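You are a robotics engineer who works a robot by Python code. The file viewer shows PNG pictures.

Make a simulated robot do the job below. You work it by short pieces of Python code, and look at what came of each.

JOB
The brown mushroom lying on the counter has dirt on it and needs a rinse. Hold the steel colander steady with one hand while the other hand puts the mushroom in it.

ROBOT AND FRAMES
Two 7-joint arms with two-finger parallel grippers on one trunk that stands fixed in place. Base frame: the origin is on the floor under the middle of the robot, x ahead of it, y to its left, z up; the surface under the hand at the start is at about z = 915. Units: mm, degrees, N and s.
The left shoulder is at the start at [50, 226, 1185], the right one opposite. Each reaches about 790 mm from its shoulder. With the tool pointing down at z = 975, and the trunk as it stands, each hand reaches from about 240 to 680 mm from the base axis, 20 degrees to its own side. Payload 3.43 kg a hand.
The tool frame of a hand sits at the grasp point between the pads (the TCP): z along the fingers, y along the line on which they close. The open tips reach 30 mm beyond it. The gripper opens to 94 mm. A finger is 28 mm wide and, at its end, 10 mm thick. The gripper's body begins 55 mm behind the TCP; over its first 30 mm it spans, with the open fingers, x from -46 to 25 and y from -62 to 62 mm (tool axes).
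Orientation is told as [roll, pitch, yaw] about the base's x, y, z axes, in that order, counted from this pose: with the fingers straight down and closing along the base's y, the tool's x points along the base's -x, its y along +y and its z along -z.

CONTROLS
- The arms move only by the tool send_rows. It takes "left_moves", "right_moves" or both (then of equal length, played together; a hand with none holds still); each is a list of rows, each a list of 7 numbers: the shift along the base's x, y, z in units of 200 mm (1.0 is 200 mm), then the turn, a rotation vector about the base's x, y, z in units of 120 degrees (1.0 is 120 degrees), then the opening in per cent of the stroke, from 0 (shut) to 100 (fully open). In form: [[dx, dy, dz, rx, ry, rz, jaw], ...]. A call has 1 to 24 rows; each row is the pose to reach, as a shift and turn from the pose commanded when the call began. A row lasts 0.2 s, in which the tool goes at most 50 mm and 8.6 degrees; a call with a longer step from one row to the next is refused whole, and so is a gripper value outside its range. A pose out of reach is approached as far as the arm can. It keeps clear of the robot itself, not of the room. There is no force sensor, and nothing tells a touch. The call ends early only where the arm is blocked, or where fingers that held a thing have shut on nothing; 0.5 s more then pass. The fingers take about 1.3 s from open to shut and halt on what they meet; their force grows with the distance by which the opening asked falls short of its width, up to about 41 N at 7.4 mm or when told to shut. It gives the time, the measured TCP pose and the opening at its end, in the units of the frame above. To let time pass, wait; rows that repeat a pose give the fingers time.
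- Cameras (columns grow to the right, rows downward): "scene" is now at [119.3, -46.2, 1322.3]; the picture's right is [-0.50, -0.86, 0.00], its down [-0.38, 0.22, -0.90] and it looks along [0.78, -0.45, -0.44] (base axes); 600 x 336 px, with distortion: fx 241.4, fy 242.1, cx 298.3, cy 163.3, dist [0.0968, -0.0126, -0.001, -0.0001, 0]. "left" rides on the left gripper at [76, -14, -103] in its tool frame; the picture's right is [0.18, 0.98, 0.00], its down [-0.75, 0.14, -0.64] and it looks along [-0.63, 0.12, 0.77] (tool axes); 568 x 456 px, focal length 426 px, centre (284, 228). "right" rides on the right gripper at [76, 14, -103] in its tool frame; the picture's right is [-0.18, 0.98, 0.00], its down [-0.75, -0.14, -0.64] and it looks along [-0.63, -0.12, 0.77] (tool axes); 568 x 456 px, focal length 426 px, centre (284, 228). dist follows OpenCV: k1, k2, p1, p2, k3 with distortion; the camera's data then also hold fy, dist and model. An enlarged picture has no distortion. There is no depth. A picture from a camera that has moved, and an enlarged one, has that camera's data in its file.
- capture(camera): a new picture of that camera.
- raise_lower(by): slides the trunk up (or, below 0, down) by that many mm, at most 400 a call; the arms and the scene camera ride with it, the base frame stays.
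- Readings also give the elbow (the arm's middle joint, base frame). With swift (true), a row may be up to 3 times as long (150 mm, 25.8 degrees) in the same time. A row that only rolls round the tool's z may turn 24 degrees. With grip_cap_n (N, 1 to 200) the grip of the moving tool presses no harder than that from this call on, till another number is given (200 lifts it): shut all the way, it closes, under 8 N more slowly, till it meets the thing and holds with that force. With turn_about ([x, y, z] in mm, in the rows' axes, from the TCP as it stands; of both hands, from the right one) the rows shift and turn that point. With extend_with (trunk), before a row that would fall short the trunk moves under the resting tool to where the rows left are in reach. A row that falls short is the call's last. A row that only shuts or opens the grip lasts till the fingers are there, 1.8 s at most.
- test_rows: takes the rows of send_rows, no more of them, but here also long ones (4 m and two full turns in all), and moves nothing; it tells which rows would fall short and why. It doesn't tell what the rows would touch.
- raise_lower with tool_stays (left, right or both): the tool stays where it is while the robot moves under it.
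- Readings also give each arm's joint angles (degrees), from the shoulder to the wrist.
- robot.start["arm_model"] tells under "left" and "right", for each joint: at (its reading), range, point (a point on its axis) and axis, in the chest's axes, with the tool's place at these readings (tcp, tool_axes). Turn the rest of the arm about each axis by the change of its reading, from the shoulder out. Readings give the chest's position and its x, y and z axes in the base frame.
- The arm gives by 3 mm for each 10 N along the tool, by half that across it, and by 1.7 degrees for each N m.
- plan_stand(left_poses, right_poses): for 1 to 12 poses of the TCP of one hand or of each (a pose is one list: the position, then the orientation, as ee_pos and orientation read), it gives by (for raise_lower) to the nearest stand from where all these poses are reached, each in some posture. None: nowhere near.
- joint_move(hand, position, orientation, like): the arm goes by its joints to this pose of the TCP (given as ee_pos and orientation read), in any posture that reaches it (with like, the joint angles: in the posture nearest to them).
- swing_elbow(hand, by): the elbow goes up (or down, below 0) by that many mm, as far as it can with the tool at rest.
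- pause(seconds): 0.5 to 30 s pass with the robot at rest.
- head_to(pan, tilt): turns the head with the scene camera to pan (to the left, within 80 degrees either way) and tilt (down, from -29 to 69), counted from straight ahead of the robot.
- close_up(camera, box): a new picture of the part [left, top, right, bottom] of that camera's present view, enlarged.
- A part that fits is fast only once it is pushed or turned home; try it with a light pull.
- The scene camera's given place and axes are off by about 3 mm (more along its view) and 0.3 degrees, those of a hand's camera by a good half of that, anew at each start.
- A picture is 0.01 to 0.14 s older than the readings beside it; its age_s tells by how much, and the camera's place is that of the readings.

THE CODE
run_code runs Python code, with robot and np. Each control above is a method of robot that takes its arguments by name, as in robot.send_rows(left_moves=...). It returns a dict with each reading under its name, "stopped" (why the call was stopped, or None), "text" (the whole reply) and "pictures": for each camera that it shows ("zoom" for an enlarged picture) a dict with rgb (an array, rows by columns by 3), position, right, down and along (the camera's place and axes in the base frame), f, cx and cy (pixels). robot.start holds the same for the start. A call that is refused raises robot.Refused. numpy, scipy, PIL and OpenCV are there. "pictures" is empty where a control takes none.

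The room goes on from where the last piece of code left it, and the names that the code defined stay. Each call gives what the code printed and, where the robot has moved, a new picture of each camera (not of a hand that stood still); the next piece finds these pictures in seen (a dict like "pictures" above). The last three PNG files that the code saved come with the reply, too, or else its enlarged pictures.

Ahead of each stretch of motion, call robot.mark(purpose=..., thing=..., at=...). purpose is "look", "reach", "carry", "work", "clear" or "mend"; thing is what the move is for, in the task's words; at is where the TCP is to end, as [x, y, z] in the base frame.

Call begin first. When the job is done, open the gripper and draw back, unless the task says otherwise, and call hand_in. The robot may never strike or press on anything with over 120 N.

Request:
begin()

```text
The code runs in /workdir/runs/start0.
time: 0.0
left_ee_pos: [346.2, -12.1, 1303.1]
left_orientation: [-0.1, -0.1, 0.1]
left_opening: 94.0
left_joint angles: [136.2, 9.3, -90.1, 78.1, -45.8, 104.9, -105.0]
left_elbow: [261.9, 255.0, 1405.6]
right_ee_pos: [362.4, -451.6, 1333.9]
right_orientation: [0.1, 0.1, 0.0]
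right_opening: 93.9
right_joint angles: [-7.7, 134.3, 23.0, 69.3, 130.1, -113.0, 0.2]
right_elbow: [95.6, -434.5, 1399.1]
trunk travel left (down, up): [-212.0, 55.0]
chest position: [0.4, -0.7, 1183.9]
chest axes: [[1.0, 0.0002, 0.0], [-0.0002, 1.0, 0.0], [0.0, 0.0, 1.0]]
head pan, tilt: [-30.3, 26.2]
at 0 s; pictures: scene, right, left
```

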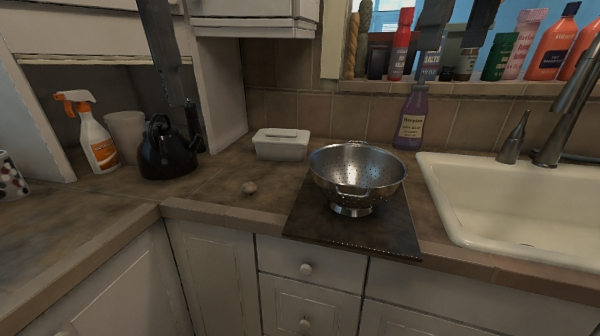

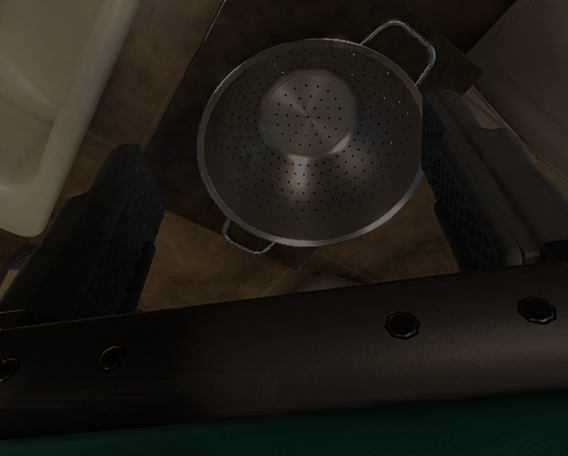

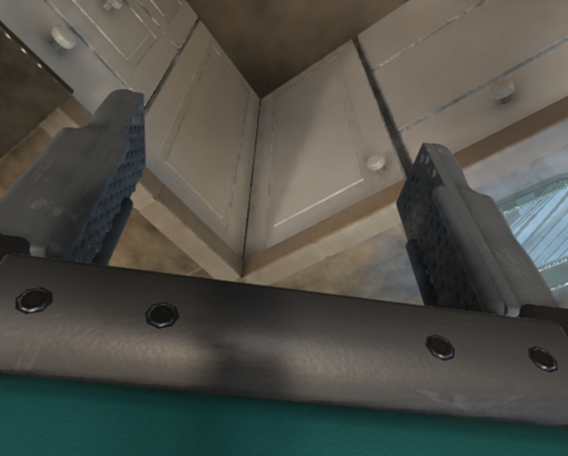

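```python
import json
s=robot.start
print(s.keys())
for k,v in s['pictures'].items():
    print(k,{a:(b if a!='rgb' else b.shape) for a,b in v.items()})
print(json.dumps(s['arm_model'],default=lambda o:np.asarray(o).tolist()))
z1=robot.close_up(camera='scene',box=[200,110,440,270])
print(z1['text'])
z2=robot.close_up(camera='scene',box=[215,165,285,210])
z3=robot.close_up(camera='right',box=[170,0,470,270])
```

```text
dict_keys(['stopped', 'text', 'time', 'left_ee_pos', 'left_orientation', 'left_opening', 'left_joint angles', 'left_elbow', 'right_ee_pos', 'right_orientation', 'right_opening', 'right_joint angles', 'right_elbow', 'trunk travel left (down, up)', 'chest position', 'chest axes', 'head pan, tilt', 'pictures', 'arm_model'])
scene {'position': array([ 119.3,  -46.2, 1322.3]), 'right': array([-0.5039, -0.8637,  0.    ]), 'down': array([-0.3812,  0.2224, -0.8974]), 'along': array([ 0.7751, -0.4522, -0.4413]), 'f': 241.4, 'cx': 298.3, 'cy': 163.3, 'fy': 242.1, 'dist': array([ 0.0968, -0.0126, -0.001 , -0.0001,  0.    ]), 'model': 'radial', 'age_s': 0.103, 'rgb': (336, 600, 3)}
right {'position': array([ 288.1, -439.2, 1438.4]), 'right': array([1.833e-01, 9.831e-01, 9.000e-04]), 'down': array([ 0.7536, -0.141 ,  0.6421]), 'along': array([ 0.6314, -0.1171, -0.7666]), 'f': 425.6, 'cx': 284.0, 'cy': 228.0, 'age_s': 0.12, 'rgb': (456, 568, 3)}
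left {'position': array([ 269.5,  -26.4, 1406. ]), 'right': array([-0.1846,  0.9828, -0.0023]), 'down': array([0.7531, 0.1429, 0.6421]), 'along': array([ 0.6315,  0.1168, -0.7666]), 'f': 425.6, 'cx': 284.0, 'cy': 228.0, 'age_s': 0.109, 'rgb': (456, 568, 3)}
{"left": {"at": [136.23, 9.26, -90.15, 78.13, -45.8, 104.88, -105.03], "range": [[-66.0, 170.0], [-23.0, 147.0], [-147.0, 147.0], [2.0, 144.0], [-164.0, 164.0], [-115.0, 115.0], [-172.0, 172.0]], "point": [[50.0, 161.2, 0.0], [50.0, 225.6, 0.0], [112.2, 240.3, 65.0], [259.7, 254.7, 218.8], [296.2, 174.2, 256.6], [346.4, -12.3, 308.3], [346.5, -12.4, 253.3]], "axis": [[0.0, -1.0, 0.0], [-0.7221, 0.0, 0.6917], [-0.6827, -0.1608, -0.7127], [0.7218, 0.0025, -0.692], [-0.2512, 0.9328, -0.2585], [0.9656, 0.2602, 0.0007], [-0.0011, 0.0016, 1.0]], "slides": [false, false, false, false, false, false, false], "tcp": [346.6, -12.6, 118.3], "tool_axes": [[-1.0, -0.0008, -0.0011], [-0.0008, 1.0, -0.0016], [0.0011, -0.0016, -1.0]]}, "right": {"at": [-7.66, 134.32, 23.03, 69.32, 130.13, -112.95, 0.17], "range": [[-66.0, 170.0], [-23.0, 147.0], [-147.0, 147.0], [2.0, 144.0], [-164.0, 164.0], [-115.0, 115.0], [-172.0, 172.0]], "point": [[50.0, -161.2, 0.0], [50.0, -225.6, 0.0], [58.5, -290.8, 63.1], [97.3, -437.5, 213.5], [179.0, -452.5, 262.0], [363.1, -451.9, 339.8], [363.1, -451.9, 284.8]], "axis": [[0.0, -1.0, 0.0], [-0.9911, 0.0, 0.1333], [0.0931, -0.7154, 0.6925], [-0.3, 0.643, 0.7047], [0.9211, 0.0031, 0.3893], [0.0036, -1.0, -0.0006], [-0.0007, 0.0006, -1.0]], "slides": [false, false, false, false, false, false, false], "tcp": [363.0, -451.8, 149.8], "tool_axes": [[-1.0, -0.0006, 0.0007], [-0.0006, 1.0, 0.0006], [-0.0007, 0.0006, -1.0]]}}
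2.11 times; it has an f, cx and cy of its own
at 0 s; pictures: 002_zoom.png, 003_zoom.png, 004_zoom.png
```

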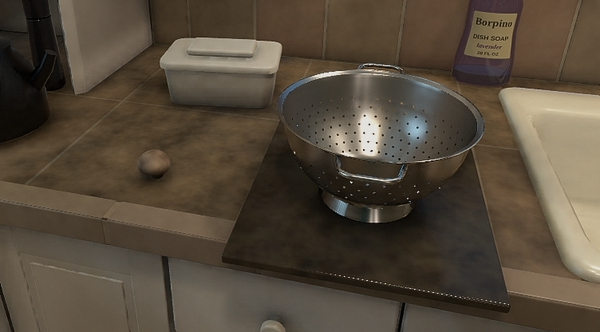

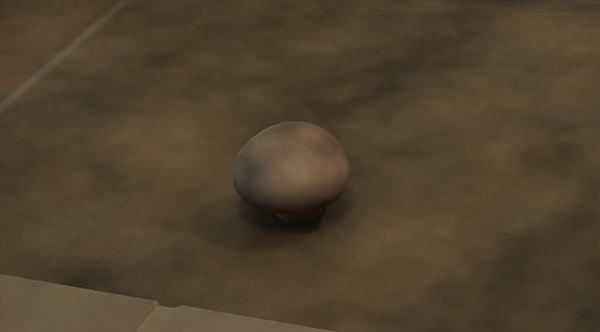

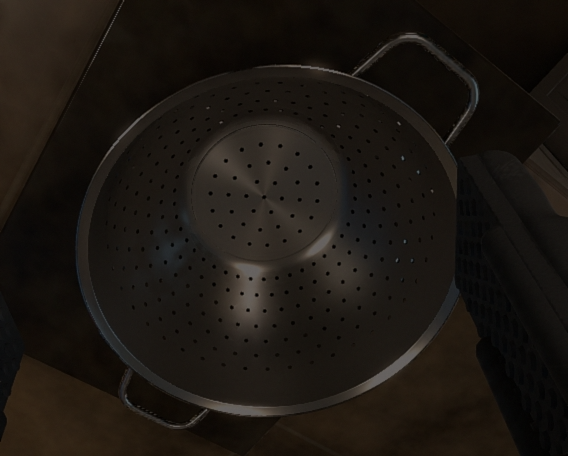

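```python
import cv2
from PIL import Image
from scipy.spatial.transform import Rotation as R
from scipy.optimize import least_squares
def ray(p,u,v):
    fy=p.get('fy',p['f'])
    if 'dist' in p and p['dist'] is not None:
        K=np.array([[p['f'],0,p['cx']],[0,fy,p['cy']],[0,0,1.]])
        x,y=cv2.undistortPoints(np.array([[[u,v]]],float),K,np.array(p['dist'],float))[0,0]
    else:
        x,y=(u-p['cx'])/p['f'],(v-p['cy'])/fy
    d=x*np.array(p['right'])+y*np.array(p['down'])+np.array(p['along'])
    return np.array(p['position'],float),d/np.linalg.norm(d)
def onz(p,u,v,z):
    o,d=ray(p,u,v); return o+d*(z-o[2])/d[2]
def proj(p,X):
    X=np.atleast_2d(X)-p['position']
    c=np.stack([X@p['right'],X@p['down'],X@p['along']],1)
    fy=p.get('fy',p['f'])
    K=np.array([[p['f'],0,p['cx']],[0,fy,p['cy']],[0,0,1.]])
    d=np.array(p['dist'],float) if p.get('dist') is not None else np.zeros(5)
    return cv2.projectPoints(c,np.zeros(3),np.zeros(3),K,d)[0][:,0]
def tri(*rs):
    A=np.zeros((3,3));b=np.zeros(3)
    for o,d in rs:
        M=np.eye(3)-np.outer(d,d);A+=M;b+=M@o
    X=np.linalg.solve(A,b)
    return X,[round(float(np.linalg.norm(np.cross(X-o,d))),1) for o,d in rs]
def save(p,name,scale=2,gamma=0.6,pts=None,crop=None):
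    im=(255*(p['rgb']/255.)**gamma).astype(np.uint8)
    im=cv2.resize(im,None,fx=scale,fy=scale,interpolation=cv2.INTER_CUBIC)
    if pts is not None:
        for u,v in pts:
            cv2.circle(im,(int(round((u+.5)*scale-.5)),int(round((v+.5)*scale-.5))),1,(255,0,0),-1)
    Image.fromarray(im).save(name)
np.set_printoptions(precision=1,suppress=True)
Z1=z1['pictures']['zoom'];Z2=z2['pictures']['zoom'];Z3=z3['pictures']['zoom']
for Z in (Z1,Z2,Z3): print({a:(b if a!='rgb' else b.shape) for a,b in Z.items()})
Z4=robot.close_up(camera='scene',box=[295,130,425,225])['pictures']['zoom']
Z5=robot.close_up(camera='right',box=[345,5,455,100])['pictures']['zoom']
save(Z4,'a.png');save(Z3,'b.png');save(Z5,'c.png')
print('mush',onz(Z2,300,218,915),onz(Z2,291,167,940))
```

```text
{'position': array([ 119.3,  -46.2, 1322.3]), 'right': array([-0.5, -0.9,  0. ]), 'down': array([-0.4,  0.2, -0.9]), 'along': array([ 0.8, -0.5, -0.4]), 'f': 509.0, 'cx': 257.1, 'cy': 111.3, 'age_s': 0.103, 'rgb': (332, 600, 3)}
{'position': array([ 119.3,  -46.2, 1322.3]), 'right': array([-0.5, -0.9,  0. ]), 'down': array([-0.4,  0.2, -0.9]), 'along': array([ 0.8, -0.5, -0.4]), 'f': 1790.7, 'cx': 654.6, 'cy': -12.5, 'age_s': 0.103, 'rgb': (332, 600, 3)}
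{'position': array([ 288.1, -439.2, 1438.4]), 'right': array([0.2, 1. , 0. ]), 'down': array([ 0.8, -0.1,  0.6]), 'along': array([ 0.6, -0.1, -0.8]), 'f': 718.8, 'cx': 223.2, 'cy': 385.1, 'age_s': 0.12, 'rgb': (456, 568, 3)}
mush [ 723.4 -230.9  915. ] [ 723.2 -229.4  940. ]
at 0 s; pictures: a.png, b.png, c.png
```

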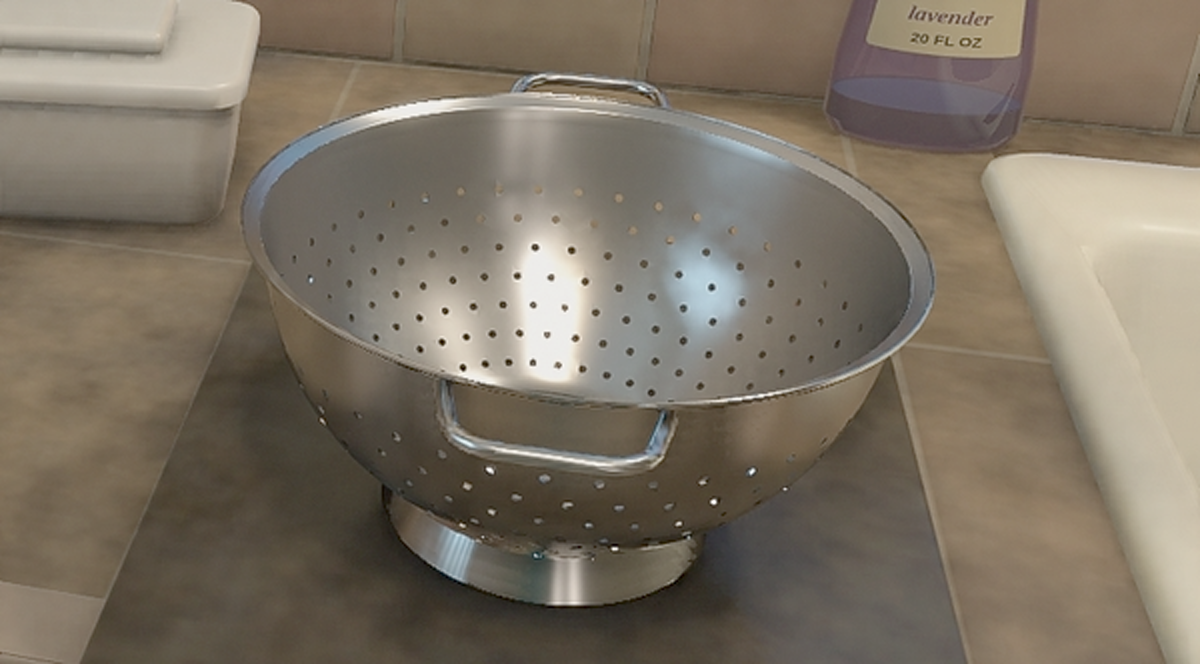

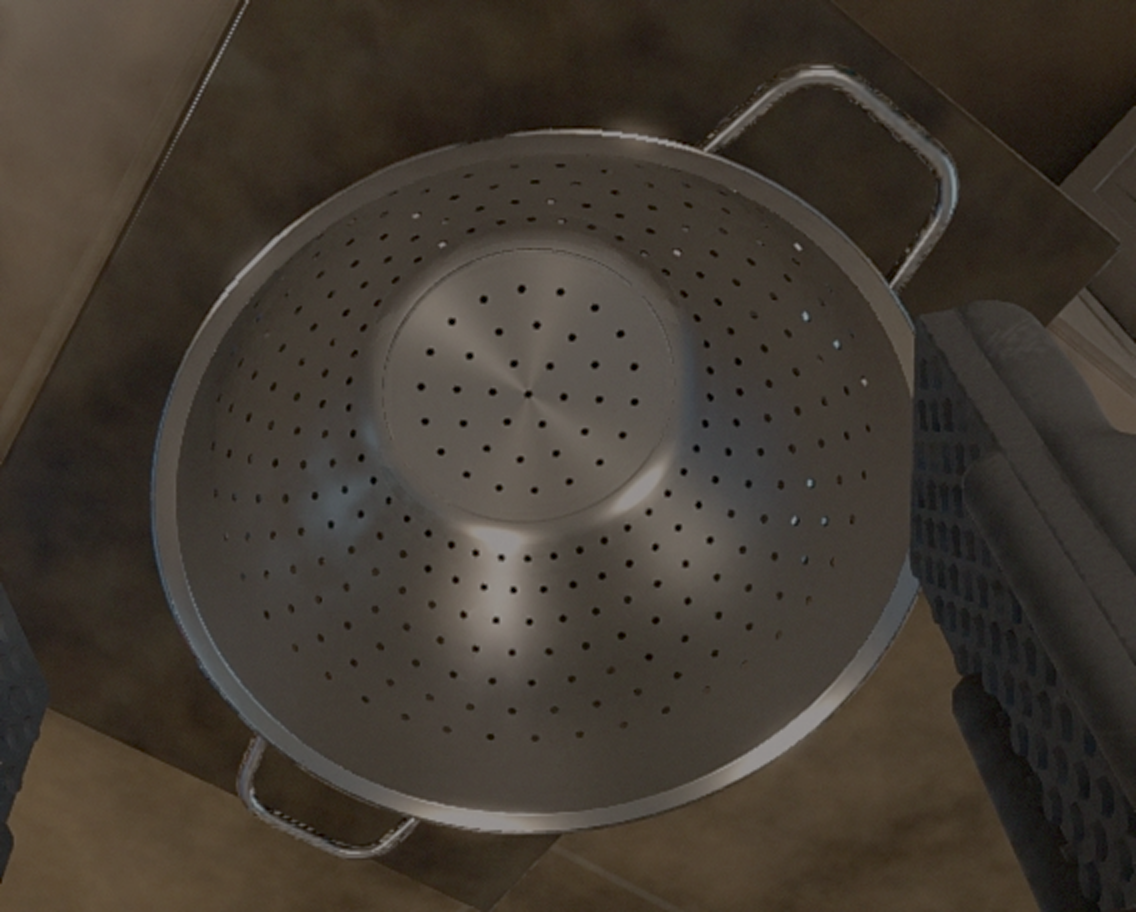

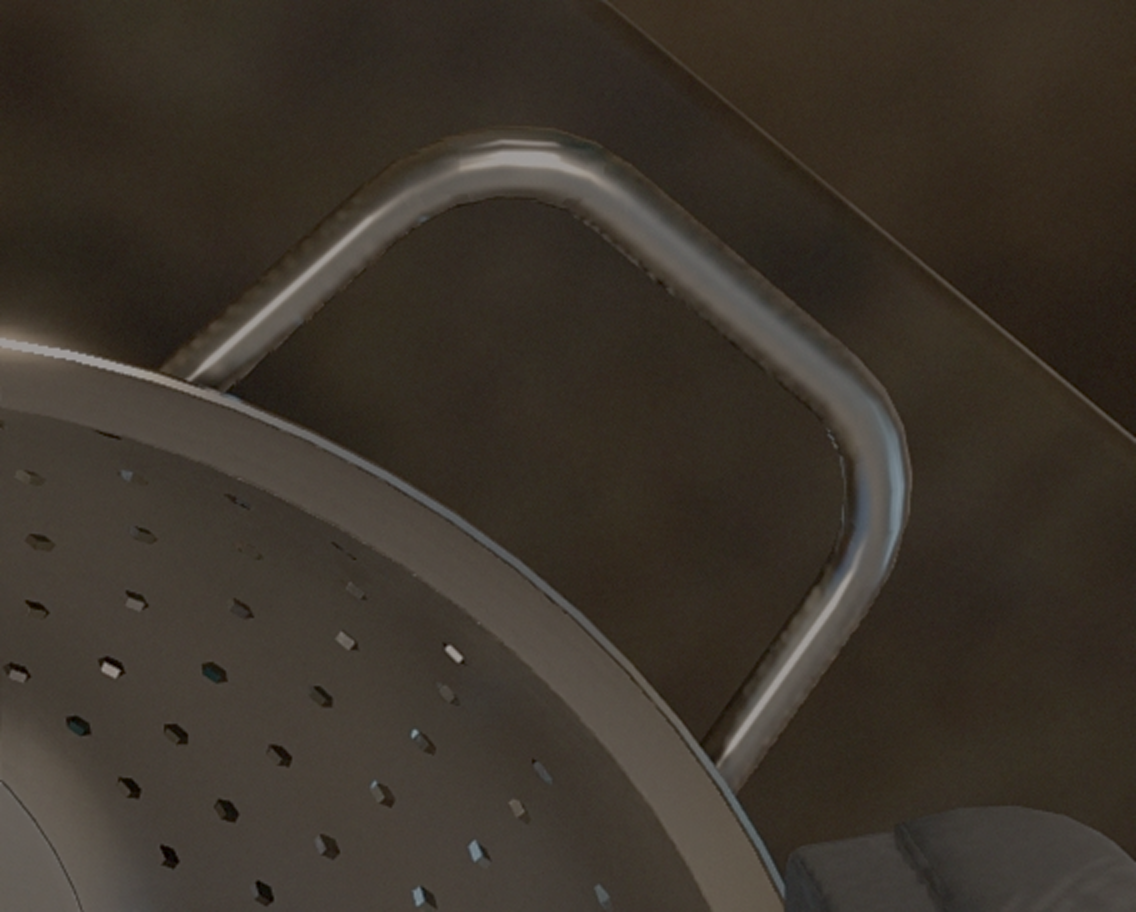

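```python
h=lambda P:(np.array(P,float)+.5)/2-.5
r4=h([(241,218),(262,168),(330,124),(440,98),(560,94),(700,112),(800,146),(880,192),(926,250),(935,285),(915,335),(860,372),(780,398),(700,407),(600,406),(500,392),(400,361),(320,322),(265,272)])
r3=h([(151,500),(165,400),(215,305),(300,217),(400,160),(500,134),(600,129),(700,148),(800,200),(880,272),(918,590),(870,672),(800,742),(700,797),(600,825),(500,832),(400,814),(300,768),(220,692),(170,602)])
def res(p):
    out=[]
    for Z,rr in ((Z4,r4),(Z3,r3)):
        th=np.linspace(0,2*np.pi,3000)
        C=np.stack([p[0]+p[3]*np.cos(th),p[1]+p[3]*np.sin(th),p[2]+0*th],1)
        uv=proj(Z,C)
        for q in rr: out.append(np.min(np.linalg.norm(uv-q,axis=1)))
    return np.array(out)
f=least_squares(res,[580,-470,1040,120],diff_step=1e-3)
print(f.x,f.fun)
CC=f.x
# handle
print('near handle left corner',tri(ray(Z4,*h((460,438))),ray(Z5,*h((875,460)))))
print('near handle right corner',tri(ray(Z4,*h((645,463))),ray(Z5,*h((530,162)))))
print('near handle mid',tri(ray(Z4,*h((550,459))),ray(Z5,*h((722,285)))))
print('far handle mid',tri(ray(Z4,*h((592,80))),ray(Z3,*h((300,836)))))
print('board corner near-left',tri(ray(Z1,222,257),ray(Z3,*h((1118,242)))))
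sc=s['pictures']['scene'];rc=s['pictures']['right'];lc=s['pictures']['left']
for z in (915,925,930): print(z,onz(Z1,222,257,z),onz(Z1,510,305,z),onz(Z3,*h((487,910)),z), onz(Z4,*h((560,605)),z))
for z in (935,945,955): print('bottom',onz(Z3,*h((528,394)),z))
print('counter corner',onz(sc,159,203,915),onz(lc,243,280,915))
print('butter dish',onz(Z1,172,104,915),onz(Z1,270,108,915))
print('kettle',onz(sc,168,180,915),onz(sc,197,168,915))
print('cab',onz(sc,212,154,915),onz(sc,247,136,915))
save(sc,'a.png',2,0.7)
```

```text
[ 521.2 -450.5 1053.9  121.2] [3.1 3.9 4.4 4.5 4.6 4.9 3.  0.8 4.1 5.3 3.6 1.9 0.2 0.7 1.5 2.  1.  1.1
 0.4 0.4 1.4 0.6 1.3 1.8 1.3 1.6 1.3 1.  0.9 3.8 3.3 2.5 3.  2.5 0.9 0.3
 0.6 0.4 0.3]
near handle left corner (array([ 436.9, -330.3, 1048.4]), [3.3, 3.3])
near handle right corner (array([ 400.9, -363.9, 1051.6]), [0.2, 0.2])
near handle mid (array([ 417.1, -345.5, 1048.5]), [1.7, 1.7])
far handle mid (array([ 628.2, -555.4, 1053.4]), [2.1, 2.1])
board corner near-left (array([ 516.8, -235. ,  923. ]), [2.7, 2.7])
915 [ 528.1 -238.1  915. ] [ 316.8 -460.7  915. ] [ 815.3 -516.   915. ] [ 488.5 -428.5  915. ]
925 [ 518.1 -233.4  925. ] [ 312.  -450.6  925. ] [ 805.3 -514.5  925. ] [ 479.4 -419.1  925. ]
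930 [ 513.  -231.1  930. ] [ 309.6 -445.5  930. ] [ 800.2 -513.8  930. ] [ 474.9 -414.4  930. ]
bottom [ 527.3 -452.5  935. ]
bottom [ 522.6 -452.2  945. ]
bottom [ 517.8 -452.   955. ]
counter corner [813.8   0.2 915. ] [798.6   1.9 915. ]
butter dish [ 941.5 -341.8  915. ] [ 834.6 -491.   915. ]
kettle [942.6 -32.3 915. ] [ 986.  -127.3  915. ]
cab [1086.7 -201.7  915. ] [1224.1 -398.4  915. ]
at 0 s; pictures: a.png
```

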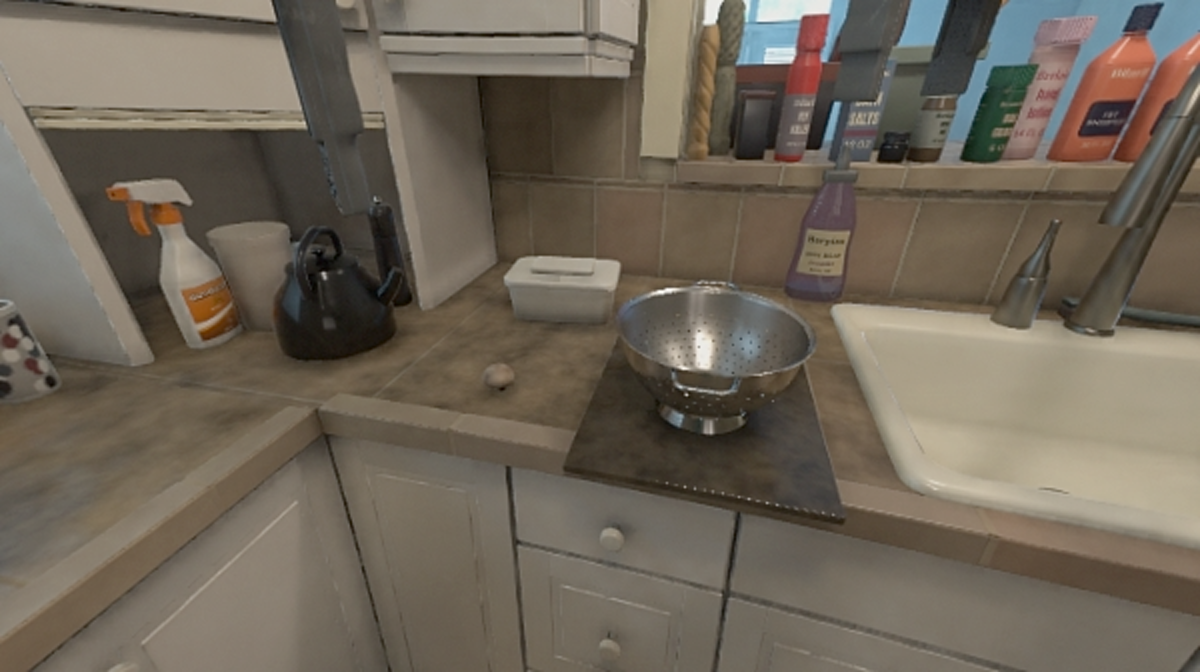

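```python
for z in (905,910,915,920,925):
    a=onz(Z3,*h((565,849)),z);b=onz(Z3,*h((670,905)),z);c=onz(Z4,*h((240,261)),z);d=onz(Z4,*h((20,235)),z)
    print(z,a,b,c,d,[round((q[0]-q[1])/2**.5,1) for q in (a,b,c,d)])
R0=np.diag([-1.,1,-1])
def Rm(o): return R.from_euler('xyz',o,degrees=True).as_matrix()@R0
def ori(M): return R.from_matrix(M@R0.T).as_euler('xyz',degrees=True)
def frame(z,x):
    z=np.array(z,float);z/=np.linalg.norm(z);x=np.array(x,float);x-=z*(x@z);x/=np.linalg.norm(x)
    return np.stack([x,np.cross(z,x),z],1)
for t in (20,25,30,35):
    M=frame([np.sin(np.radians(t)),0,-np.cos(np.radians(t))],[-1,0,0])
    print(t,ori(M),robot.plan_stand(right_poses=[[714,-230,952,*ori(M)]])['text'])
for t in (60,80):
    d=np.array([673,-456,0])/813
    M=frame(d*np.sin(np.radians(t))+[0,0,-np.cos(np.radians(t))],[0,0,1])
    print('left->mush',t,ori(M),robot.plan_stand(left_poses=[[708,-220,945,*ori(M)]])['text'])
u=np.array([1,-1,0])/2**.5
for t in (45,60,75,90):
  for sx in (-1,1):
    M=frame(u*np.sin(np.radians(t))+[0,0,-np.cos(np.radians(t))],[sx,sx,0])
    p=np.array([417,-345.5,1049])-15*M[:,2]
    print('left->handle',t,sx,ori(M),robot.plan_stand(left_poses=[[*p,*ori(M)]])['text'])
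```

```text
905 [ 789.4 -471.3  905. ] [ 839.4 -422.4  905. ] [ 806.  -486.4  905. ] [ 894.5 -397.6  905. ] [np.float64(891.4), np.float64(892.2), np.float64(913.9), np.float64(913.7)]
910 [ 784.7 -471.   910. ] [ 834.3 -422.5  910. ] [ 797.8 -481.1  910. ] [ 885.2 -393.4  910. ] [np.float64(887.9), np.float64(888.7), np.float64(904.3), np.float64(904.1)]
915 [ 780.  -470.7  915. ] [ 829.1 -422.7  915. ] [ 789.6 -475.8  915. ] [ 875.9 -389.2  915. ] [np.float64(884.4), np.float64(885.2), np.float64(894.8), np.float64(894.6)]
920 [ 775.3 -470.4  920. ] [ 823.9 -422.8  920. ] [ 781.3 -470.5  920. ] [ 866.6 -385.   920. ] [np.float64(880.8), np.float64(881.6), np.float64(885.2), np.float64(885.0)]
925 [ 770.6 -470.1  925. ] [ 818.8 -423.   925. ] [ 773.1 -465.3  925. ] [ 857.4 -380.8  925. ] [np.float64(877.3), np.float64(878.1), np.float64(875.7), np.float64(875.5)]
20 [  0. -20.   0.] by: None
25 [  0. -25.   0.] by: None
30 [  0. -30.   0.] by: None
35 [  0. -35.   0.] by: 0.0
left->mush 60 [  0.   60.  145.9] by: None
left->mush 80 [ -0.   80.  145.9] by: None
left->handle 45 -1 [-45.   0.  45.] by: None
left->handle 45 1 [  45.    0. -135.] by: None
left->handle 60 -1 [-60.   0.  45.] by: None
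left->handle 60 1 [  60.    0. -135.] by: None
left->handle 75 -1 [-75.   0.  45.] by: -100.0
left->handle 75 1 [  75.    0. -135.] by: -100.0
left->handle 90 -1 [-90.   0.  45.] by: -100.0
left->handle 90 1 [  90.    0. -135.] by: -100.0
at 0 s; pictures: scene
```

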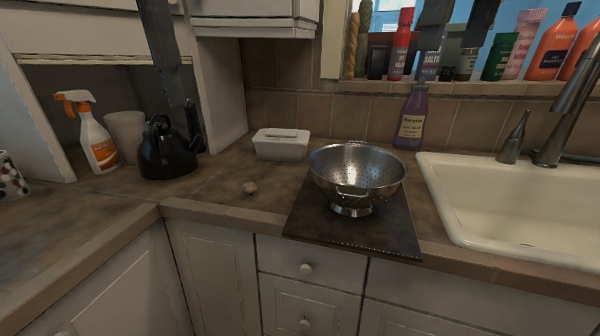

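```python
AM=s['arm_model']
def fk(hand,q,chest=np.array([0.4,-0.7,1183.9])):
    m=AM[hand];T=np.eye(4);pts=[]
    for i in range(7):
        p=np.array(m['point'][i]);a=np.array(m['axis'][i]);a=a/np.linalg.norm(a)
        pts.append(T[:3,:3]@p+T[:3,3])
        Q=R.from_rotvec(a*np.radians(q[i]-m['at'][i])).as_matrix()
        S=np.eye(4);S[:3,:3]=Q;S[:3,3]=p-Q@p;T=T@S
    return T[:3,:3]@np.array(m['tcp'])+T[:3,3]+chest,T[:3,:3]@np.array(m['tool_axes']).T,np.array(pts)+chest
def ik(hand,p,M,q0,chest=np.array([0.4,-0.7,1183.9]),w=0.01):
    rg=np.array(AM[hand]['range'])
    def r(q):
        P,Mq,_=fk(hand,q,chest)
        return np.r_[P-p,3*np.degrees(R.from_matrix(Mq@M.T).as_rotvec()),w*(q-q0)]
    f=least_squares(r,np.clip(q0,rg[:,0]+2.1,rg[:,1]-2.1),bounds=(rg[:,0]+2,rg[:,1]-2))
    return f.x,np.linalg.norm(f.fun[:6])
cur={'left':(np.array(s['left_ee_pos']),Rm(s['left_orientation'])),'right':(np.array(s['right_ee_pos']),Rm(s['right_orientation']))}
def row(hand,p,M,j):
    p0,M0=cur[hand]
    return [*map(float,(np.array(p)-p0)/200),*map(float,np.degrees(R.from_matrix(M@M0.T).as_rotvec())/120),float(j)]
def tool(az,t,side):
    d=np.array([np.cos(np.radians(az)),np.sin(np.radians(az)),0]);l=np.array([-d[1],d[0],0])
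    z=d*np.sin(np.radians(t))+[0,0,-np.cos(np.radians(t))]
    return frame(z,{'L':l,'R':-l,'U':d+[0,0,1],'D':-d-[0,0,1]}[side])
for az in (-45,-55,-65):
  for t in (60,75,90):
    for sd in 'LR':
        M=tool(az,t,sd);p=np.array([417,-345.5,1049])-15*M[:,2]
        q,e=ik('left',p,M,np.array(s['left_joint angles']))
        print(az,t,sd,q,round(e,1),fk('left',q)[2][3],robot.test_rows(left_moves=[row('left',p,M,50)])['text'])
```

```text
-45 60 L [ 101.6  -21.  -108.3   82.1 -150.4   43.7 -170. ] 33.6 [ 322.8   98.3 1233.5] left hand would fall short: row 1 (row 1: joint 2, 7 at its end (1 is at the shoulder); short by 63.0 mm and 21.0 degrees; no clear posture reaches the last pose from here; it does with the tool turned by [-11.0, -11.0, 0.0] degrees about the base axes; with extend_with the robot looks for a place from which the rows are in reach)
-45 60 R [  81.5  -21.   -90.    77.7 -152.3   55.8  -21.4] 18.0 [ 323.8   97.3 1142.9] left hand would fall short: row 1 (row 1: joint 2 at its end (1 is at the shoulder); short by 18.0 mm and 3.0 degrees; no clear posture reaches the last pose from here; it does with the tool turned by [-11.0, -11.0, 0.0] degrees about the base axes; with extend_with the robot looks for a place from which the rows are in reach)
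-45 75 L [  95.6  -21.  -106.5   82.  -162.    48.9 -170. ] 25.1 [ 326.4   98.1 1205.1] left hand would fall short: row 1 (row 1: joint 2, 5, 7 at its end (1 is at the shoulder); short by 31.0 mm and 11.0 degrees; another posture of the arm reaches the last pose; with extend_with the robot looks for a place from which the rows are in reach)
-45 75 R [  88.7  -21.  -100.5   79.9 -162.    51.3   -1.8] 21.7 [ 326.8   97.6 1173.8] left hand would fall short: row 1 (row 1: joint 2, 5 at its end (1 is at the shoulder); short by 13.0 mm and 3.0 degrees; the last pose is in reach with the trunk moved by -50.0 mm; with extend_with the robot looks for a place from which the rows are in reach)
-45 90 L [  97.1  -21.  -106.7   82.5 -162.    49.8 -170. ] 60.4 [ 325.7   98.1 1212.3] left hand would fall short: row 1 (row 1: the arm would meet the robot's body; short by 153.0 mm and 55.0 degrees; the last pose is in reach with the trunk moved by -50.0 mm; with extend_with the robot looks for a place from which the rows are in reach)
-45 90 R [  28.2  -21.   -55.2   78.7 -162.    17.7  -95.3] 60.2 [191.8 100.6 944.6] left hand would fall short: row 1 (row 1: the arm would meet the robot's body; short by 73.0 mm and 17.0 degrees; another posture of the arm reaches the last pose; with extend_with the robot looks for a place from which the rows are in reach)
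-55 60 L [ 105.8  -21.  -112.7   80.6 -150.2   32.  -170. ] 24.1 [ 319.    98.8 1252.1] left hand would fall short: row 1 (row 1: joint 2, 7 at its end (1 is at the shoulder); short by 40.0 mm and 14.0 degrees; another posture of the arm reaches the last pose; with extend_with the robot looks for a place from which the rows are in reach)
-55 60 R [  82.9  -21.   -90.    74.6 -145.1   48.8  -31. ] 2.2 [ 324.7   97.3 1149.6] every row is in reach
-55 75 L [  98.3  -21.  -109.3   79.9 -162.    38.9 -170. ] 15.1 [ 325.3   98.4 1217.4] left hand would fall short: row 1 (row 1: joint 2, 5 at its end (1 is at the shoulder); short by 18.0 mm and 7.0 degrees; another posture of the arm reaches the last pose; with extend_with the robot looks for a place from which the rows are in reach)
-55 75 R [  93.1  -21.  -105.2   78.2 -162.    41.     1.7] 12.7 [ 327.    98.  1193.7] left hand would fall short: row 1 (row 1: joint 5 at its end (1 is at the shoulder); short by 11.0 mm and 3.0 degrees; another posture of the arm reaches the last pose; with extend_with the robot looks for a place from which the rows are in reach)
-55 90 L [  98.6  -21.  -108.4   80.2 -162.    40.6 -170. ] 57.9 [ 325.1   98.3 1218.9] left hand would fall short: row 1 (row 1: joint 2, 5 at its end (1 is at the shoulder); short by 72.0 mm and 27.0 degrees; another posture of the arm reaches the last pose; with extend_with the robot looks for a place from which the rows are in reach)
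-55 90 R [  31.9  -21.   -57.1   77.7 -162.    20.1  -90.6] 31.8 [206.5 100.3 954.1] left hand would fall short: row 1 (row 1: joint 5 at its end (1 is at the shoulder); short by 76.0 mm and 18.0 degrees; another posture of the arm reaches the last pose; with extend_with the robot looks for a place from which the rows are in reach)
-65 60 L [ 108.8  -21.  -116.7   77.8 -151.7   19.  -170. ] 17.3 [ 315.8   99.3 1264.5] left hand would fall short: row 1 (row 1: the arm would meet the robot's body; short by 37.0 mm and 14.0 degrees; another posture of the arm reaches the last pose; with extend_with the robot looks for a place from which the rows are in reach)
-65 60 R [  80.9  -18.5  -87.2   73.2 -135.4   41.4  -48. ] 0.0 [ 328.7  109.6 1140.2] every row is in reach
-65 75 L [ 101.   -20.7 -112.2   76.9 -162.    26.2 -170. ] 17.1 [ 324.4  100.3 1229.3] left hand would fall short: row 1 (row 1: joint 5, 7 at its end (1 is at the shoulder); short by 35.0 mm and 13.0 degrees; another posture of the arm reaches the last pose; with extend_with the robot looks for a place from which the rows are in reach)
-65 75 R [  55.9  -17.3  -72.6   78.1 -161.3   37.   -58.3] 0.0 [ 289.3  116.2 1029.6] every row is in reach
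-65 90 L [  99.8  -21.  -110.4   76.5 -162.    28.9 -170. ] 60.6 [ 324.4   98.5 1224.3] left hand would fall short: row 1 (row 1: joint 2, 5 at its end (1 is at the shoulder); short by 85.0 mm and 34.0 degrees; another posture of the arm reaches the last pose; with extend_with the robot looks for a place from which the rows are in reach)
-65 90 R [  35.1  -21.   -59.2   76.3 -162.    20.5  -86.7] 3.4 [218.4  99.9 962.9] every row is in reach
at 0 s; pictures: scene
```

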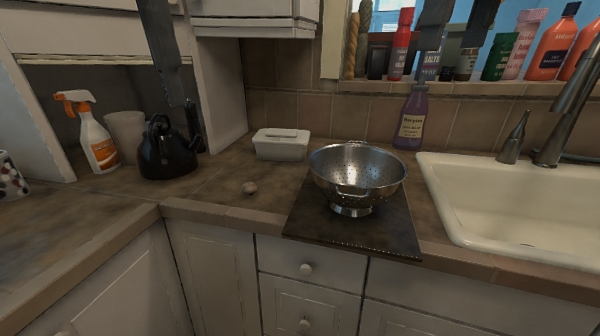

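```python
from scipy.interpolate import CubicSpline
from scipy.spatial.transform import Slerp
def ease(n,a=0.25):
    t=(np.arange(n)+.5)/n
    v=np.minimum(1,np.minimum(t,1-t)/a); v=np.sin(v*np.pi/2)
    return np.cumsum(v)/v.sum()
def bez(P,t):
    P=[np.array(p,float) for p in P]
    while len(P)>1: P=[(1-t)*a+t*b for a,b in zip(P[:-1],P[1:])]
    return P[0]
def path(hand,ctrl,M1,j0,j1,n,rot=(0,1),start=None):
    p0,M0=start or cur[hand]
    P=[p0]+list(ctrl)
    tt=np.linspace(0,1,400);X=np.array([bez(P,t) for t in tt]);L=np.r_[0,np.cumsum(np.linalg.norm(np.diff(X,axis=0),axis=1))]
    rv=R.from_matrix(M1@M0.T).as_rotvec();out=[]
    for e in ease(n):
        t=np.interp(e*L[-1],L,tt) if L[-1]>0 else e
        k=np.clip((e-rot[0])/(rot[1]-rot[0]),0,1)
        out.append((bez(P,t),R.from_rotvec(rv*k).as_matrix()@M0,j0+(j1-j0)*e))
    return out
def rows(hand,pp):
    rr=np.array([row(hand,*p) for p in pp])
    d=np.diff(np.vstack([np.zeros(7),rr]),axis=0)
    print(hand,len(rr),'rows; max step',round(np.linalg.norm(d[:,:3],axis=1).max()*200,1),'mm',round(np.linalg.norm(d[:,3:6],axis=1).max()*120,1),'deg')
    return rr.tolist()
Mg=Rm([0,-35,0])
pre=np.array([712,-228,957])-95*Mg[:,2]
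pp=path('right',[pre-120*Mg[:,2],pre],Mg,100,100,16)
print(pre,robot.test_rows(right_moves=rows('right',pp+[(np.array([716,-230,952]),Mg,100)]))['text'])
b=np.array([1,1,0])/2**.5;ez=np.array([0,0,1.])
def hold(p,a):
    p,a=np.radians([p,a]);z0=np.cos(p)*u-np.sin(p)*ez
    return frame(np.cos(a)*z0-np.sin(a)*b,-b)
for p_ in (10,15,20,25,30):
  for a_ in (10,15,20,25):
    M=hold(p_,a_);p=np.array([417,-345.5,1049])-17*M[:,2]
    q,e=ik('left',p,M,np.array([60,-15,-70,75,-140,40,-60.]))
    print(p_,a_,ori(M),q,round(e,1),fk('left',q)[2][3],robot.test_rows(left_moves=[row('left',p-70*M[:,2],M,50),row('left',p,M,50)])['text'][:130])
```

```text
right 17 rows; max step 101.4 mm 2.7 deg
[ 657.5 -228.  1034.8] right hand would fall short: row 15, 16, 17 (row 15: joint 1, 2 at its end (1 is at the shoulder); short by 11.0 mm and 1.0 degrees; another posture of the arm reaches the last pose; with extend_with the robot looks for a place from which the rows are in reach)
10 10 [-80.1   1.7  35.1] [  42.7  -21.   -60.9   78.4 -162.    36.9  -74.6] 31.0 [245.6  99.6 986.7] left hand would fall short: row 1, 2 (row 1: joint 5 at its end (1 is at the shoulder); short by 38.0 mm and 9.0 degrees; another 
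10 15 [-80.3   2.6  30.2] [  41.1  -21.   -60.4   78.7 -162.    35.2  -76.5] 16.5 [240.2  99.7 981.4] left hand would fall short: row 1, 2 (row 1: joint 5 at its end (1 is at the shoulder); short by 32.0 mm and 8.0 degrees; another 
10 20 [-80.6   3.4  25.3] [  40.5  -21.   -60.4   78.7 -162.    34.   -77.1] 1.9 [238.   99.7 979.4] every row is in reach
10 25 [-80.9   4.2  20.3] [  52.9  -15.2  -71.1   77.3 -154.9   26.5  -64.4] 0.0 [ 284.3  126.9 1015.4] every row is in reach
15 10 [-75.2   2.6  35.3] [  94.3  -21.  -106.1   78.8 -162.    40.8    6. ] 13.3 [ 326.8   98.1 1199.3] left hand would fall short: row 1, 2 (row 1: joint 5 at its end (1 is at the shoulder); short by 18.0 mm and 4.0 degrees; another 
15 15 [-75.5   3.8  30.5] [  63.8  -16.3  -79.3   78.6 -162.    38.6  -40.8] 10.6 [ 308.8  120.8 1061. ] left hand would fall short: row 1, 2 (row 1: joint 5 at its end (1 is at the shoulder); short by 16.0 mm and 4.0 degrees; another 
15 20 [-75.9   5.1  25.6] [  53.2  -17.4  -70.3   78.7 -160.9   36.5  -57.5] 0.0 [ 282.   116.1 1019. ] every row is in reach
15 25 [-76.4   6.3  20.8] [  56.5  -15.4  -71.9   77.2 -149.9   31.2  -63. ] 0.0 [ 293.8  125.7 1030.3] every row is in reach
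20 10 [-70.3   3.4  35.6] [  86.1  -19.3  -99.    78.7 -162.    42.9   -5.7] 0.1 [ 329.8  106.  1161.7] every row is in reach
20 15 [-70.6   5.1  30.9] [  62.5  -17.9  -77.4   78.7 -162.    43.6  -41.9] 0.0 [ 303.6  113.1 1057.1] every row is in reach
20 20 [-71.1   6.7  26.1] [  57.3  -17.8  -71.2   77.9 -154.9   40.7  -56.5] 0.0 [ 292.5  114.  1036.3] every row is in reach
20 25 [-71.7   8.3  21.3] [  59.7  -16.   -72.1   76.4 -144.4   35.6  -62.6] 0.0 [ 301.   122.6 1044.5] every row is in reach
25 10 [-65.3   4.2  35.9] [  64.7  -21.   -77.1   77.2 -160.7   52.5  -40.1] 0.0 [ 302.5   97.8 1069.9] every row is in reach
25 15 [-65.8   6.3  31.4] [  60.   -20.4  -71.8   77.1 -156.7   49.4  -50.9] 0.0 [ 294.5  101.3 1050.3] every row is in reach
25 20 [-66.3   8.3  26.7] [  61.   -18.6  -71.5   76.4 -148.6   44.6  -56.4] 0.0 [ 300.   110.1 1052.7] every row is in reach
25 25 [-67.1  10.3  22.1] [  62.3  -17.1  -71.7   74.9 -138.9   40.   -63.2] 0.0 [ 305.6  117.6 1057.2] every row is in reach
30 10 [-60.4   5.   36.3] [  75.4  -21.   -83.2   74.9 -148.7   51.8  -34.3] 0.0 [ 318.6   97.4 1116.6] every row is in reach
30 15 [-60.9   7.4  31.9] [  65.2  -21.   -73.1   74.9 -149.1   52.   -50. ] 0.0 [ 304.    98.1 1073. ] every row is in reach
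30 20 [-61.5   9.8  27.5] [  64.1  -19.8  -71.1   74.2 -142.5   48.4  -57.2] 0.0 [ 304.6  104.3 1067.6] every row is in reach
30 25 [-62.4  12.2  23. ] [  64.4  -18.5  -70.6   72.8 -133.9   44.5  -64.3] 0.0 [ 307.8  110.7 1068.2] every row is in reach
at 0 s; pictures: scene
```

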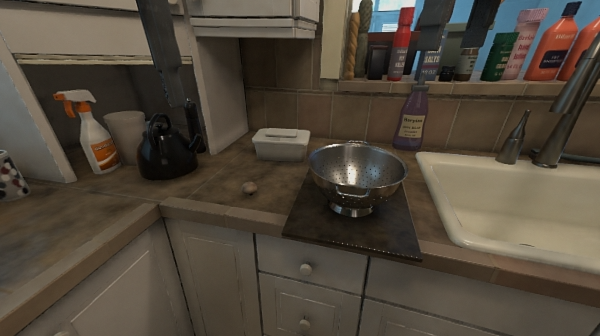

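```python
q0=np.array(s['right_joint angles']);p0=cur['right'][0]
rng=np.random.default_rng(0);rg=np.array(AM['right']['range'])
sols=[]
for i in range(150):
    q,e=ik('right',pre,Mg,rng.uniform(rg[:,0],rg[:,1]),w=0.003)
    if e<0.5: sols.append(q)
def sim(hand,q0,q1):
    F=[fk(hand,q0+(q1-q0)*t) for t in np.linspace(0,1,21)]
    X=np.array([f[0] for f in F]);d=(X[-1]-X[0]);d/=np.linalg.norm(d)
    dev=np.linalg.norm(np.cross(X-X[0],d),axis=1).max()
    rot=sum(np.degrees(R.from_matrix(a[1]@b_[1].T).magnitude()) for a,b_ in zip(F[:-1],F[1:]))
    return dev,np.linalg.norm(np.diff(X,axis=0),axis=1).sum(),rot,F
L=[(sim('right',q0,q)[:3],q) for q in sols]
L.sort(key=lambda a:a[0][1])
for a,q in L[:45]: print(np.array(a),q,fk('right',q)[2][3])
```

```text
[306.3 895.3  87.6] [ 86.9  36.9 -83.6  75.2  63.8 -66.6  42. ] [ 305.  -392.9 1172.3]
[304.1 895.6  94.6] [  98.2   36.4 -102.5   75.2   73.9  -57.8   45.8] [ 304.4 -391.1 1216.2]
[303.9 895.6  95. ] [  99.    36.3 -103.7   75.2   74.6  -57.2   46. ] [ 304.4 -390.5 1219.1]
[303.  895.7  97.3] [ 102.3   35.5 -109.4   75.2   77.8  -54.4   46.9] [ 304.2 -387.4 1232.3]
[307.2 895.8  80.8] [ 75.8  34.3 -64.6  75.2  53.3 -74.9  36.7] [ 305.6 -382.8 1128.2]
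[307.2 895.8  80.6] [ 75.6  34.3 -64.2  75.2  53.1 -75.   36.6] [ 305.6 -382.5 1127.4]
[307.2 895.8  80.6] [ 75.6  34.2 -64.1  75.2  53.  -75.   36.5] [ 305.6 -382.4 1127.2]
[302.6 895.9  99.6] [ 105.6   34.4 -115.2   75.2   81.2  -51.5   47.6] [ 304.1 -383.  1245.8]
[307.6 896.2  79.5] [ 73.9  33.5 -61.1  75.2  51.2 -76.3  35.5] [ 305.7 -379.5 1120.1]
[302.  896.3 101.1] [ 107.5   33.6 -118.8   75.2   83.4  -49.6   47.9] [ 304.  -379.6 1253.9]
[300.9 897.2 103.3] [ 110.2   32.2 -123.7   75.2   86.6  -46.9   48.2] [ 303.8 -374.2 1265.3]
[308.9 897.3  77.2] [ 70.5  31.7 -54.7  75.2  47.3 -79.   33.2] [ 306.  -372.1 1105.5]
[300.3 897.8 104.2] [ 111.2   31.6 -125.5   75.2   87.9  -45.9   48.3] [ 303.8 -371.8 1269.5]
[300.2 897.9 104.3] [ 111.3   31.5 -125.8   75.2   88.1  -45.7   48.3] [ 303.8 -371.5 1270.2]
[297.9 900.5 107.1] [ 114.1   29.6 -131.4   75.2   92.2  -42.5   48.3] [ 303.7 -363.3 1282.9]
[312.1 901.5  72.6] [ 64.5  27.1 -42.4  75.2  38.9 -83.9  27.8] [ 306.4 -352.6 1077.9]
[312.4 902.   72.2] [ 64.   26.6 -41.5  75.2  38.2 -84.3  27.4] [ 306.4 -350.7 1075.8]
[313.1 903.   71.4] [ 63.1  25.7 -39.3  75.2  36.6 -85.1  26.3] [ 306.5 -346.5 1071.2]
[314.6 905.6  69.7] [ 61.2  23.4 -34.8  75.2  33.1 -86.7  23.9] [ 306.7 -336.7 1061.9]
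[316.6 909.2  67.6] [ 59.3  20.6 -29.7  75.2  28.9 -88.5  21. ] [ 306.8 -324.1 1052. ]
[316.7 909.3  67.6] [ 59.3  20.5 -29.5  75.2  28.7 -88.6  20.9] [ 306.8 -323.6 1051.6]
[318.6 912.8  65.8] [ 57.8  17.9 -25.   75.2  24.8 -90.   18.1] [ 307.  -311.4 1043.7]
[319.5 914.6  64.9] [ 57.2  16.5 -22.9  75.2  22.9 -90.6  16.7] [ 307.  -305.2 1040.3]
[291.8 915.4 115. ] [ 120.2   23.5 -145.    75.2  104.4  -34.2   46.3] [ 303.4 -337.1 1312.2]
[291.8 915.4 115. ] [ 120.2   23.5 -145.    75.2  104.4  -34.2   46.3] [ 303.4 -337.1 1312.2]
[320.6 916.7  64. ] [ 56.6  15.  -20.6  75.2  20.8 -91.2  15.2] [ 307.1 -298.3 1036.8]
[320.6 916.8  63.9] [ 56.5  15.  -20.5  75.2  20.7 -91.2  15.1] [ 307.1 -298.  1036.7]
[323.1 921.7  61.8] [ 55.4  11.4 -15.2  75.2  15.7 -92.4  11.5] [ 307.3 -281.2 1029.9]
[325.3 926.3  59.9] [ 54.6   8.1 -10.6  75.2  11.1 -93.2   8.1] [ 307.4 -265.6 1025.3]
[327.  930.1  58.4] [ 54.2   5.3  -6.8  75.2   7.3 -93.7   5.2] [ 307.5 -252.2 1022.8]
[327.2 930.5  58.3] [ 54.1   5.   -6.4  75.2   6.9 -93.7   4.9] [ 307.5 -250.8 1022.5]
[327.5 931.1  58.1] [ 54.1   4.7  -5.9  75.2   6.3 -93.8   4.5] [ 307.5 -249.  1022.3]
[329.6 935.8  56.4] [ 53.9   1.1  -1.2  75.2   1.5 -94.    0.9] [ 307.6 -231.9 1020.9]
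[330.2 937.1  55.9] [ 53.9   0.1   0.2  75.2  -0.  -94.   -0.2] [ 307.6 -226.8 1020.9]
[332.7 943.2  54.1] [ 54.2  -4.8   6.8  75.2  -6.7 -93.7  -5.3] [ 307.6 -203.2 1022.6]
[332.9 943.6  54. ] [ 54.2  -5.2   7.3  75.2  -7.3 -93.7  -5.7] [ 307.6 -201.3 1022.9]
[336.5 952.8  52.7] [ 56.2 -13.5  18.9  75.2 -18.8 -91.7 -14.2] [ 307.6 -161.9 1034.2]
[337.7 956.   53.1] [ 57.4 -16.5  23.5  75.2 -23.1 -90.5 -17.3] [ 307.6 -147.9 1041. ]
[339.6 961.3  55.5] [ 59.8 -21.   31.1  75.2 -29.7 -88.2 -22. ] [ 307.5 -127.1 1054.3]
[339.6 961.3  55.5] [ 59.8 -21.   31.1  75.2 -29.7 -88.2 -22. ] [ 307.5 -127.1 1054.3]
[339.6 961.3  55.5] [ 59.8 -21.   31.1  75.2 -29.7 -88.2 -22. ] [ 307.5 -127.1 1054.3]
[339.6 961.3  55.5] [ 59.8 -21.   31.1  75.2 -29.7 -88.2 -22. ] [ 307.5 -127.1 1054.3]
[327.3 975.3 380.7] [ 56.  -12.9  18.1  75.2 162.   91.9 166.4] [ 307.7 -164.7 1033.1]
[327.3 975.3 380.7] [ 56.  -12.9  18.1  75.2 162.   91.9 166.4] [ 307.7 -164.7 1033.1]
[ 334.5 1017.3  382.3] [ 59.9 -21.   31.2  75.2 150.3  88.2 157.9] [ 307.5 -127.1 1054.4]
at 0 s; pictures: none, as the robot has not moved
```

```python
from scipy.optimize import minimize
def Rot(a,t):
    K=np.array([[0,-a[2],a[1]],[a[2],0,-a[0]],[-a[1],a[0],0]]);return np.eye(3)+np.sin(t)*K+(1-np.cos(t))*K@K
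_m={k:(np.array(v['point']),np.array(v['axis'])/np.linalg.norm(v['axis'],axis=1)[:,None],np.array(v['at']),np.array(v['tcp']),np.array(v['tool_axes']).T) for k,v in AM.items()}
def fk(hand,q,chest=np.array([0.4,-0.7,1183.9])):
    P,A,at,tcp,TA=_m[hand];M=np.eye(3);t=np.zeros(3);pts=[]
    for i in range(7):
        pts.append(M@P[i]+t);Q=Rot(A[i],np.radians(q[i]-at[i]));t=t+M@(P[i]-Q@P[i]);M=M@Q
    return M@tcp+t+chest,M@TA,np.array(pts)+chest
ang=lambda A,B:np.degrees(np.arccos(np.clip((np.trace(A@B.T)-1)/2,-1,1)))
def cost(x,j2):
    q1=np.r_[x[0],j2,x[1:]]
    F=[fk('right',q0+(q1-q0)*t) for t in np.linspace(0,1,9)]
    X=np.array([f[0] for f in F]+[pre]);Ms=[f[1] for f in F]+[Mg]
    Ln=np.linalg.norm(np.diff(X,axis=0),axis=1).sum()
    ro=sum(ang(a,b_) for a,b_ in zip(Ms[:-1],Ms[1:]))
    return Ln+2.5*ro+0.05*np.sum(np.maximum(0,1175-X[:-1,2])**2)+0.05*np.linalg.norm(q1-q0)
best={}
for j2 in (80,72,64):
    f=minimize(cost,[60,-30,100,110,-80,20],args=(j2,),method='L-BFGS-B',bounds=[tuple(rg[i]+[4,-4]) for i in (0,2,3,4,5,6)],options={'maxiter':80})
    q1=np.r_[f.x[0],j2,f.x[1:]];best[j2]=q1
    dev,Ln,ro,F=sim('right',q0,q1)
    print(j2,q1,round(f.fun),round(dev),round(Ln),round(ro),round(np.linalg.norm(F[-1][0]-pre)))
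    for ff in F[::4]: print('   ',ff[0],ori(ff[1]),ff[2][3],ff[2][5])
```

```text
80 [ -5.   80.   46.7 118.2  86.2 -99.1  21. ] 640 20 157 36 388
    [ 363.3 -452.8 1333.4] [ 0.   0.1 -0. ] [  97.8 -438.3 1397.3] [ 363.7 -452.9 1523.4]
    [ 364.7 -464.5 1285.3] [-0.  -1.7  1.4] [  89.8 -474.7 1355.6] [ 358.9 -464.5 1475.2]
    [ 367.  -466.5 1245. ] [-0.5 -6.5  2.8] [  81.7 -502.7 1307.7] [ 345.5 -466.1 1433.7]
    [ 370.  -461.7 1214.4] [ -0.9 -13.9   3.5] [  74.  -521.3 1255.4] [ 324.3 -461.4 1398.8]
    [ 372.3 -452.7 1194.7] [ -1.  -23.6   2.8] [  66.9 -529.9 1200.4] [ 296.2 -453.2 1368.8]
    [ 371.7 -442.5 1185.8] [  0.1 -35.   -0. ] [  60.7 -528.1 1144.5] [ 262.6 -442.7 1341.4]
72 [   8.1   72.    42.4  120.1   82.7 -110.1   18.3] 670 29 165 37 409
    [ 363.3 -452.8 1333.4] [ 0.   0.1 -0. ] [  97.8 -438.3 1397.3] [ 363.7 -452.9 1523.4]
    [ 351.3 -472.2 1287.8] [ 0.5 -1.3  1.3] [  81.5 -479.6 1350. ] [ 346.9 -474.  1477.7]
    [ 345.5 -478.8 1247.9] [ 0.2 -5.8  2.9] [  70.2 -509.5 1294. ] [ 326.2 -480.5 1436.9]
    [ 344.9 -475.5 1216.5] [ -0.5 -13.2   3.8] [  65.4 -526.6 1232.3] [ 301.4 -476.6 1401.5]
    [ 347.3 -465.1 1195.5] [ -1.  -23.2   3.2] [  67.5 -529.9 1168.4] [ 272.4 -466.  1370.2]
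    [ 349.3 -450.9 1185.3] [ -0.  -35.    0.1] [  76.5 -519.4 1105.8] [ 240.3 -451.  1340.9]
64 [  13.1   64.    40.   121.7   77.9 -111.    16.2] 706 42 193 40 395
    [ 363.3 -452.8 1333.4] [ 0.   0.1 -0. ] [  97.8 -438.3 1397.3] [ 363.7 -452.9 1523.4]
    [ 348.2 -478.8 1283.2] [ 1.1 -1.7  1.2] [  78.2 -484.3 1343.2] [ 342.7 -482.4 1473.1]
    [ 342.4 -487.4 1237.9] [ 1.2 -6.7  2.9] [  66.8 -515.3 1278.3] [ 320.4 -492.6 1426.6]
    [ 344.7 -482.1 1202.5] [  0.9 -14.9   4. ] [  65.2 -529.5 1207.4] [ 296.  -488.5 1386. ]
    [ 351.6 -467.  1179.9] [  1.  -25.8   3.2] [  74.2 -526.  1135.8] [ 269.  -475.  1350.9]
    [ 358.3 -446.5 1171.2] [  3.2 -38.6  -0.9] [  92.8 -505.  1068.9] [ 239.6 -455.1 1319.4]
at 0 s; pictures: none, as the robot has not moved
```

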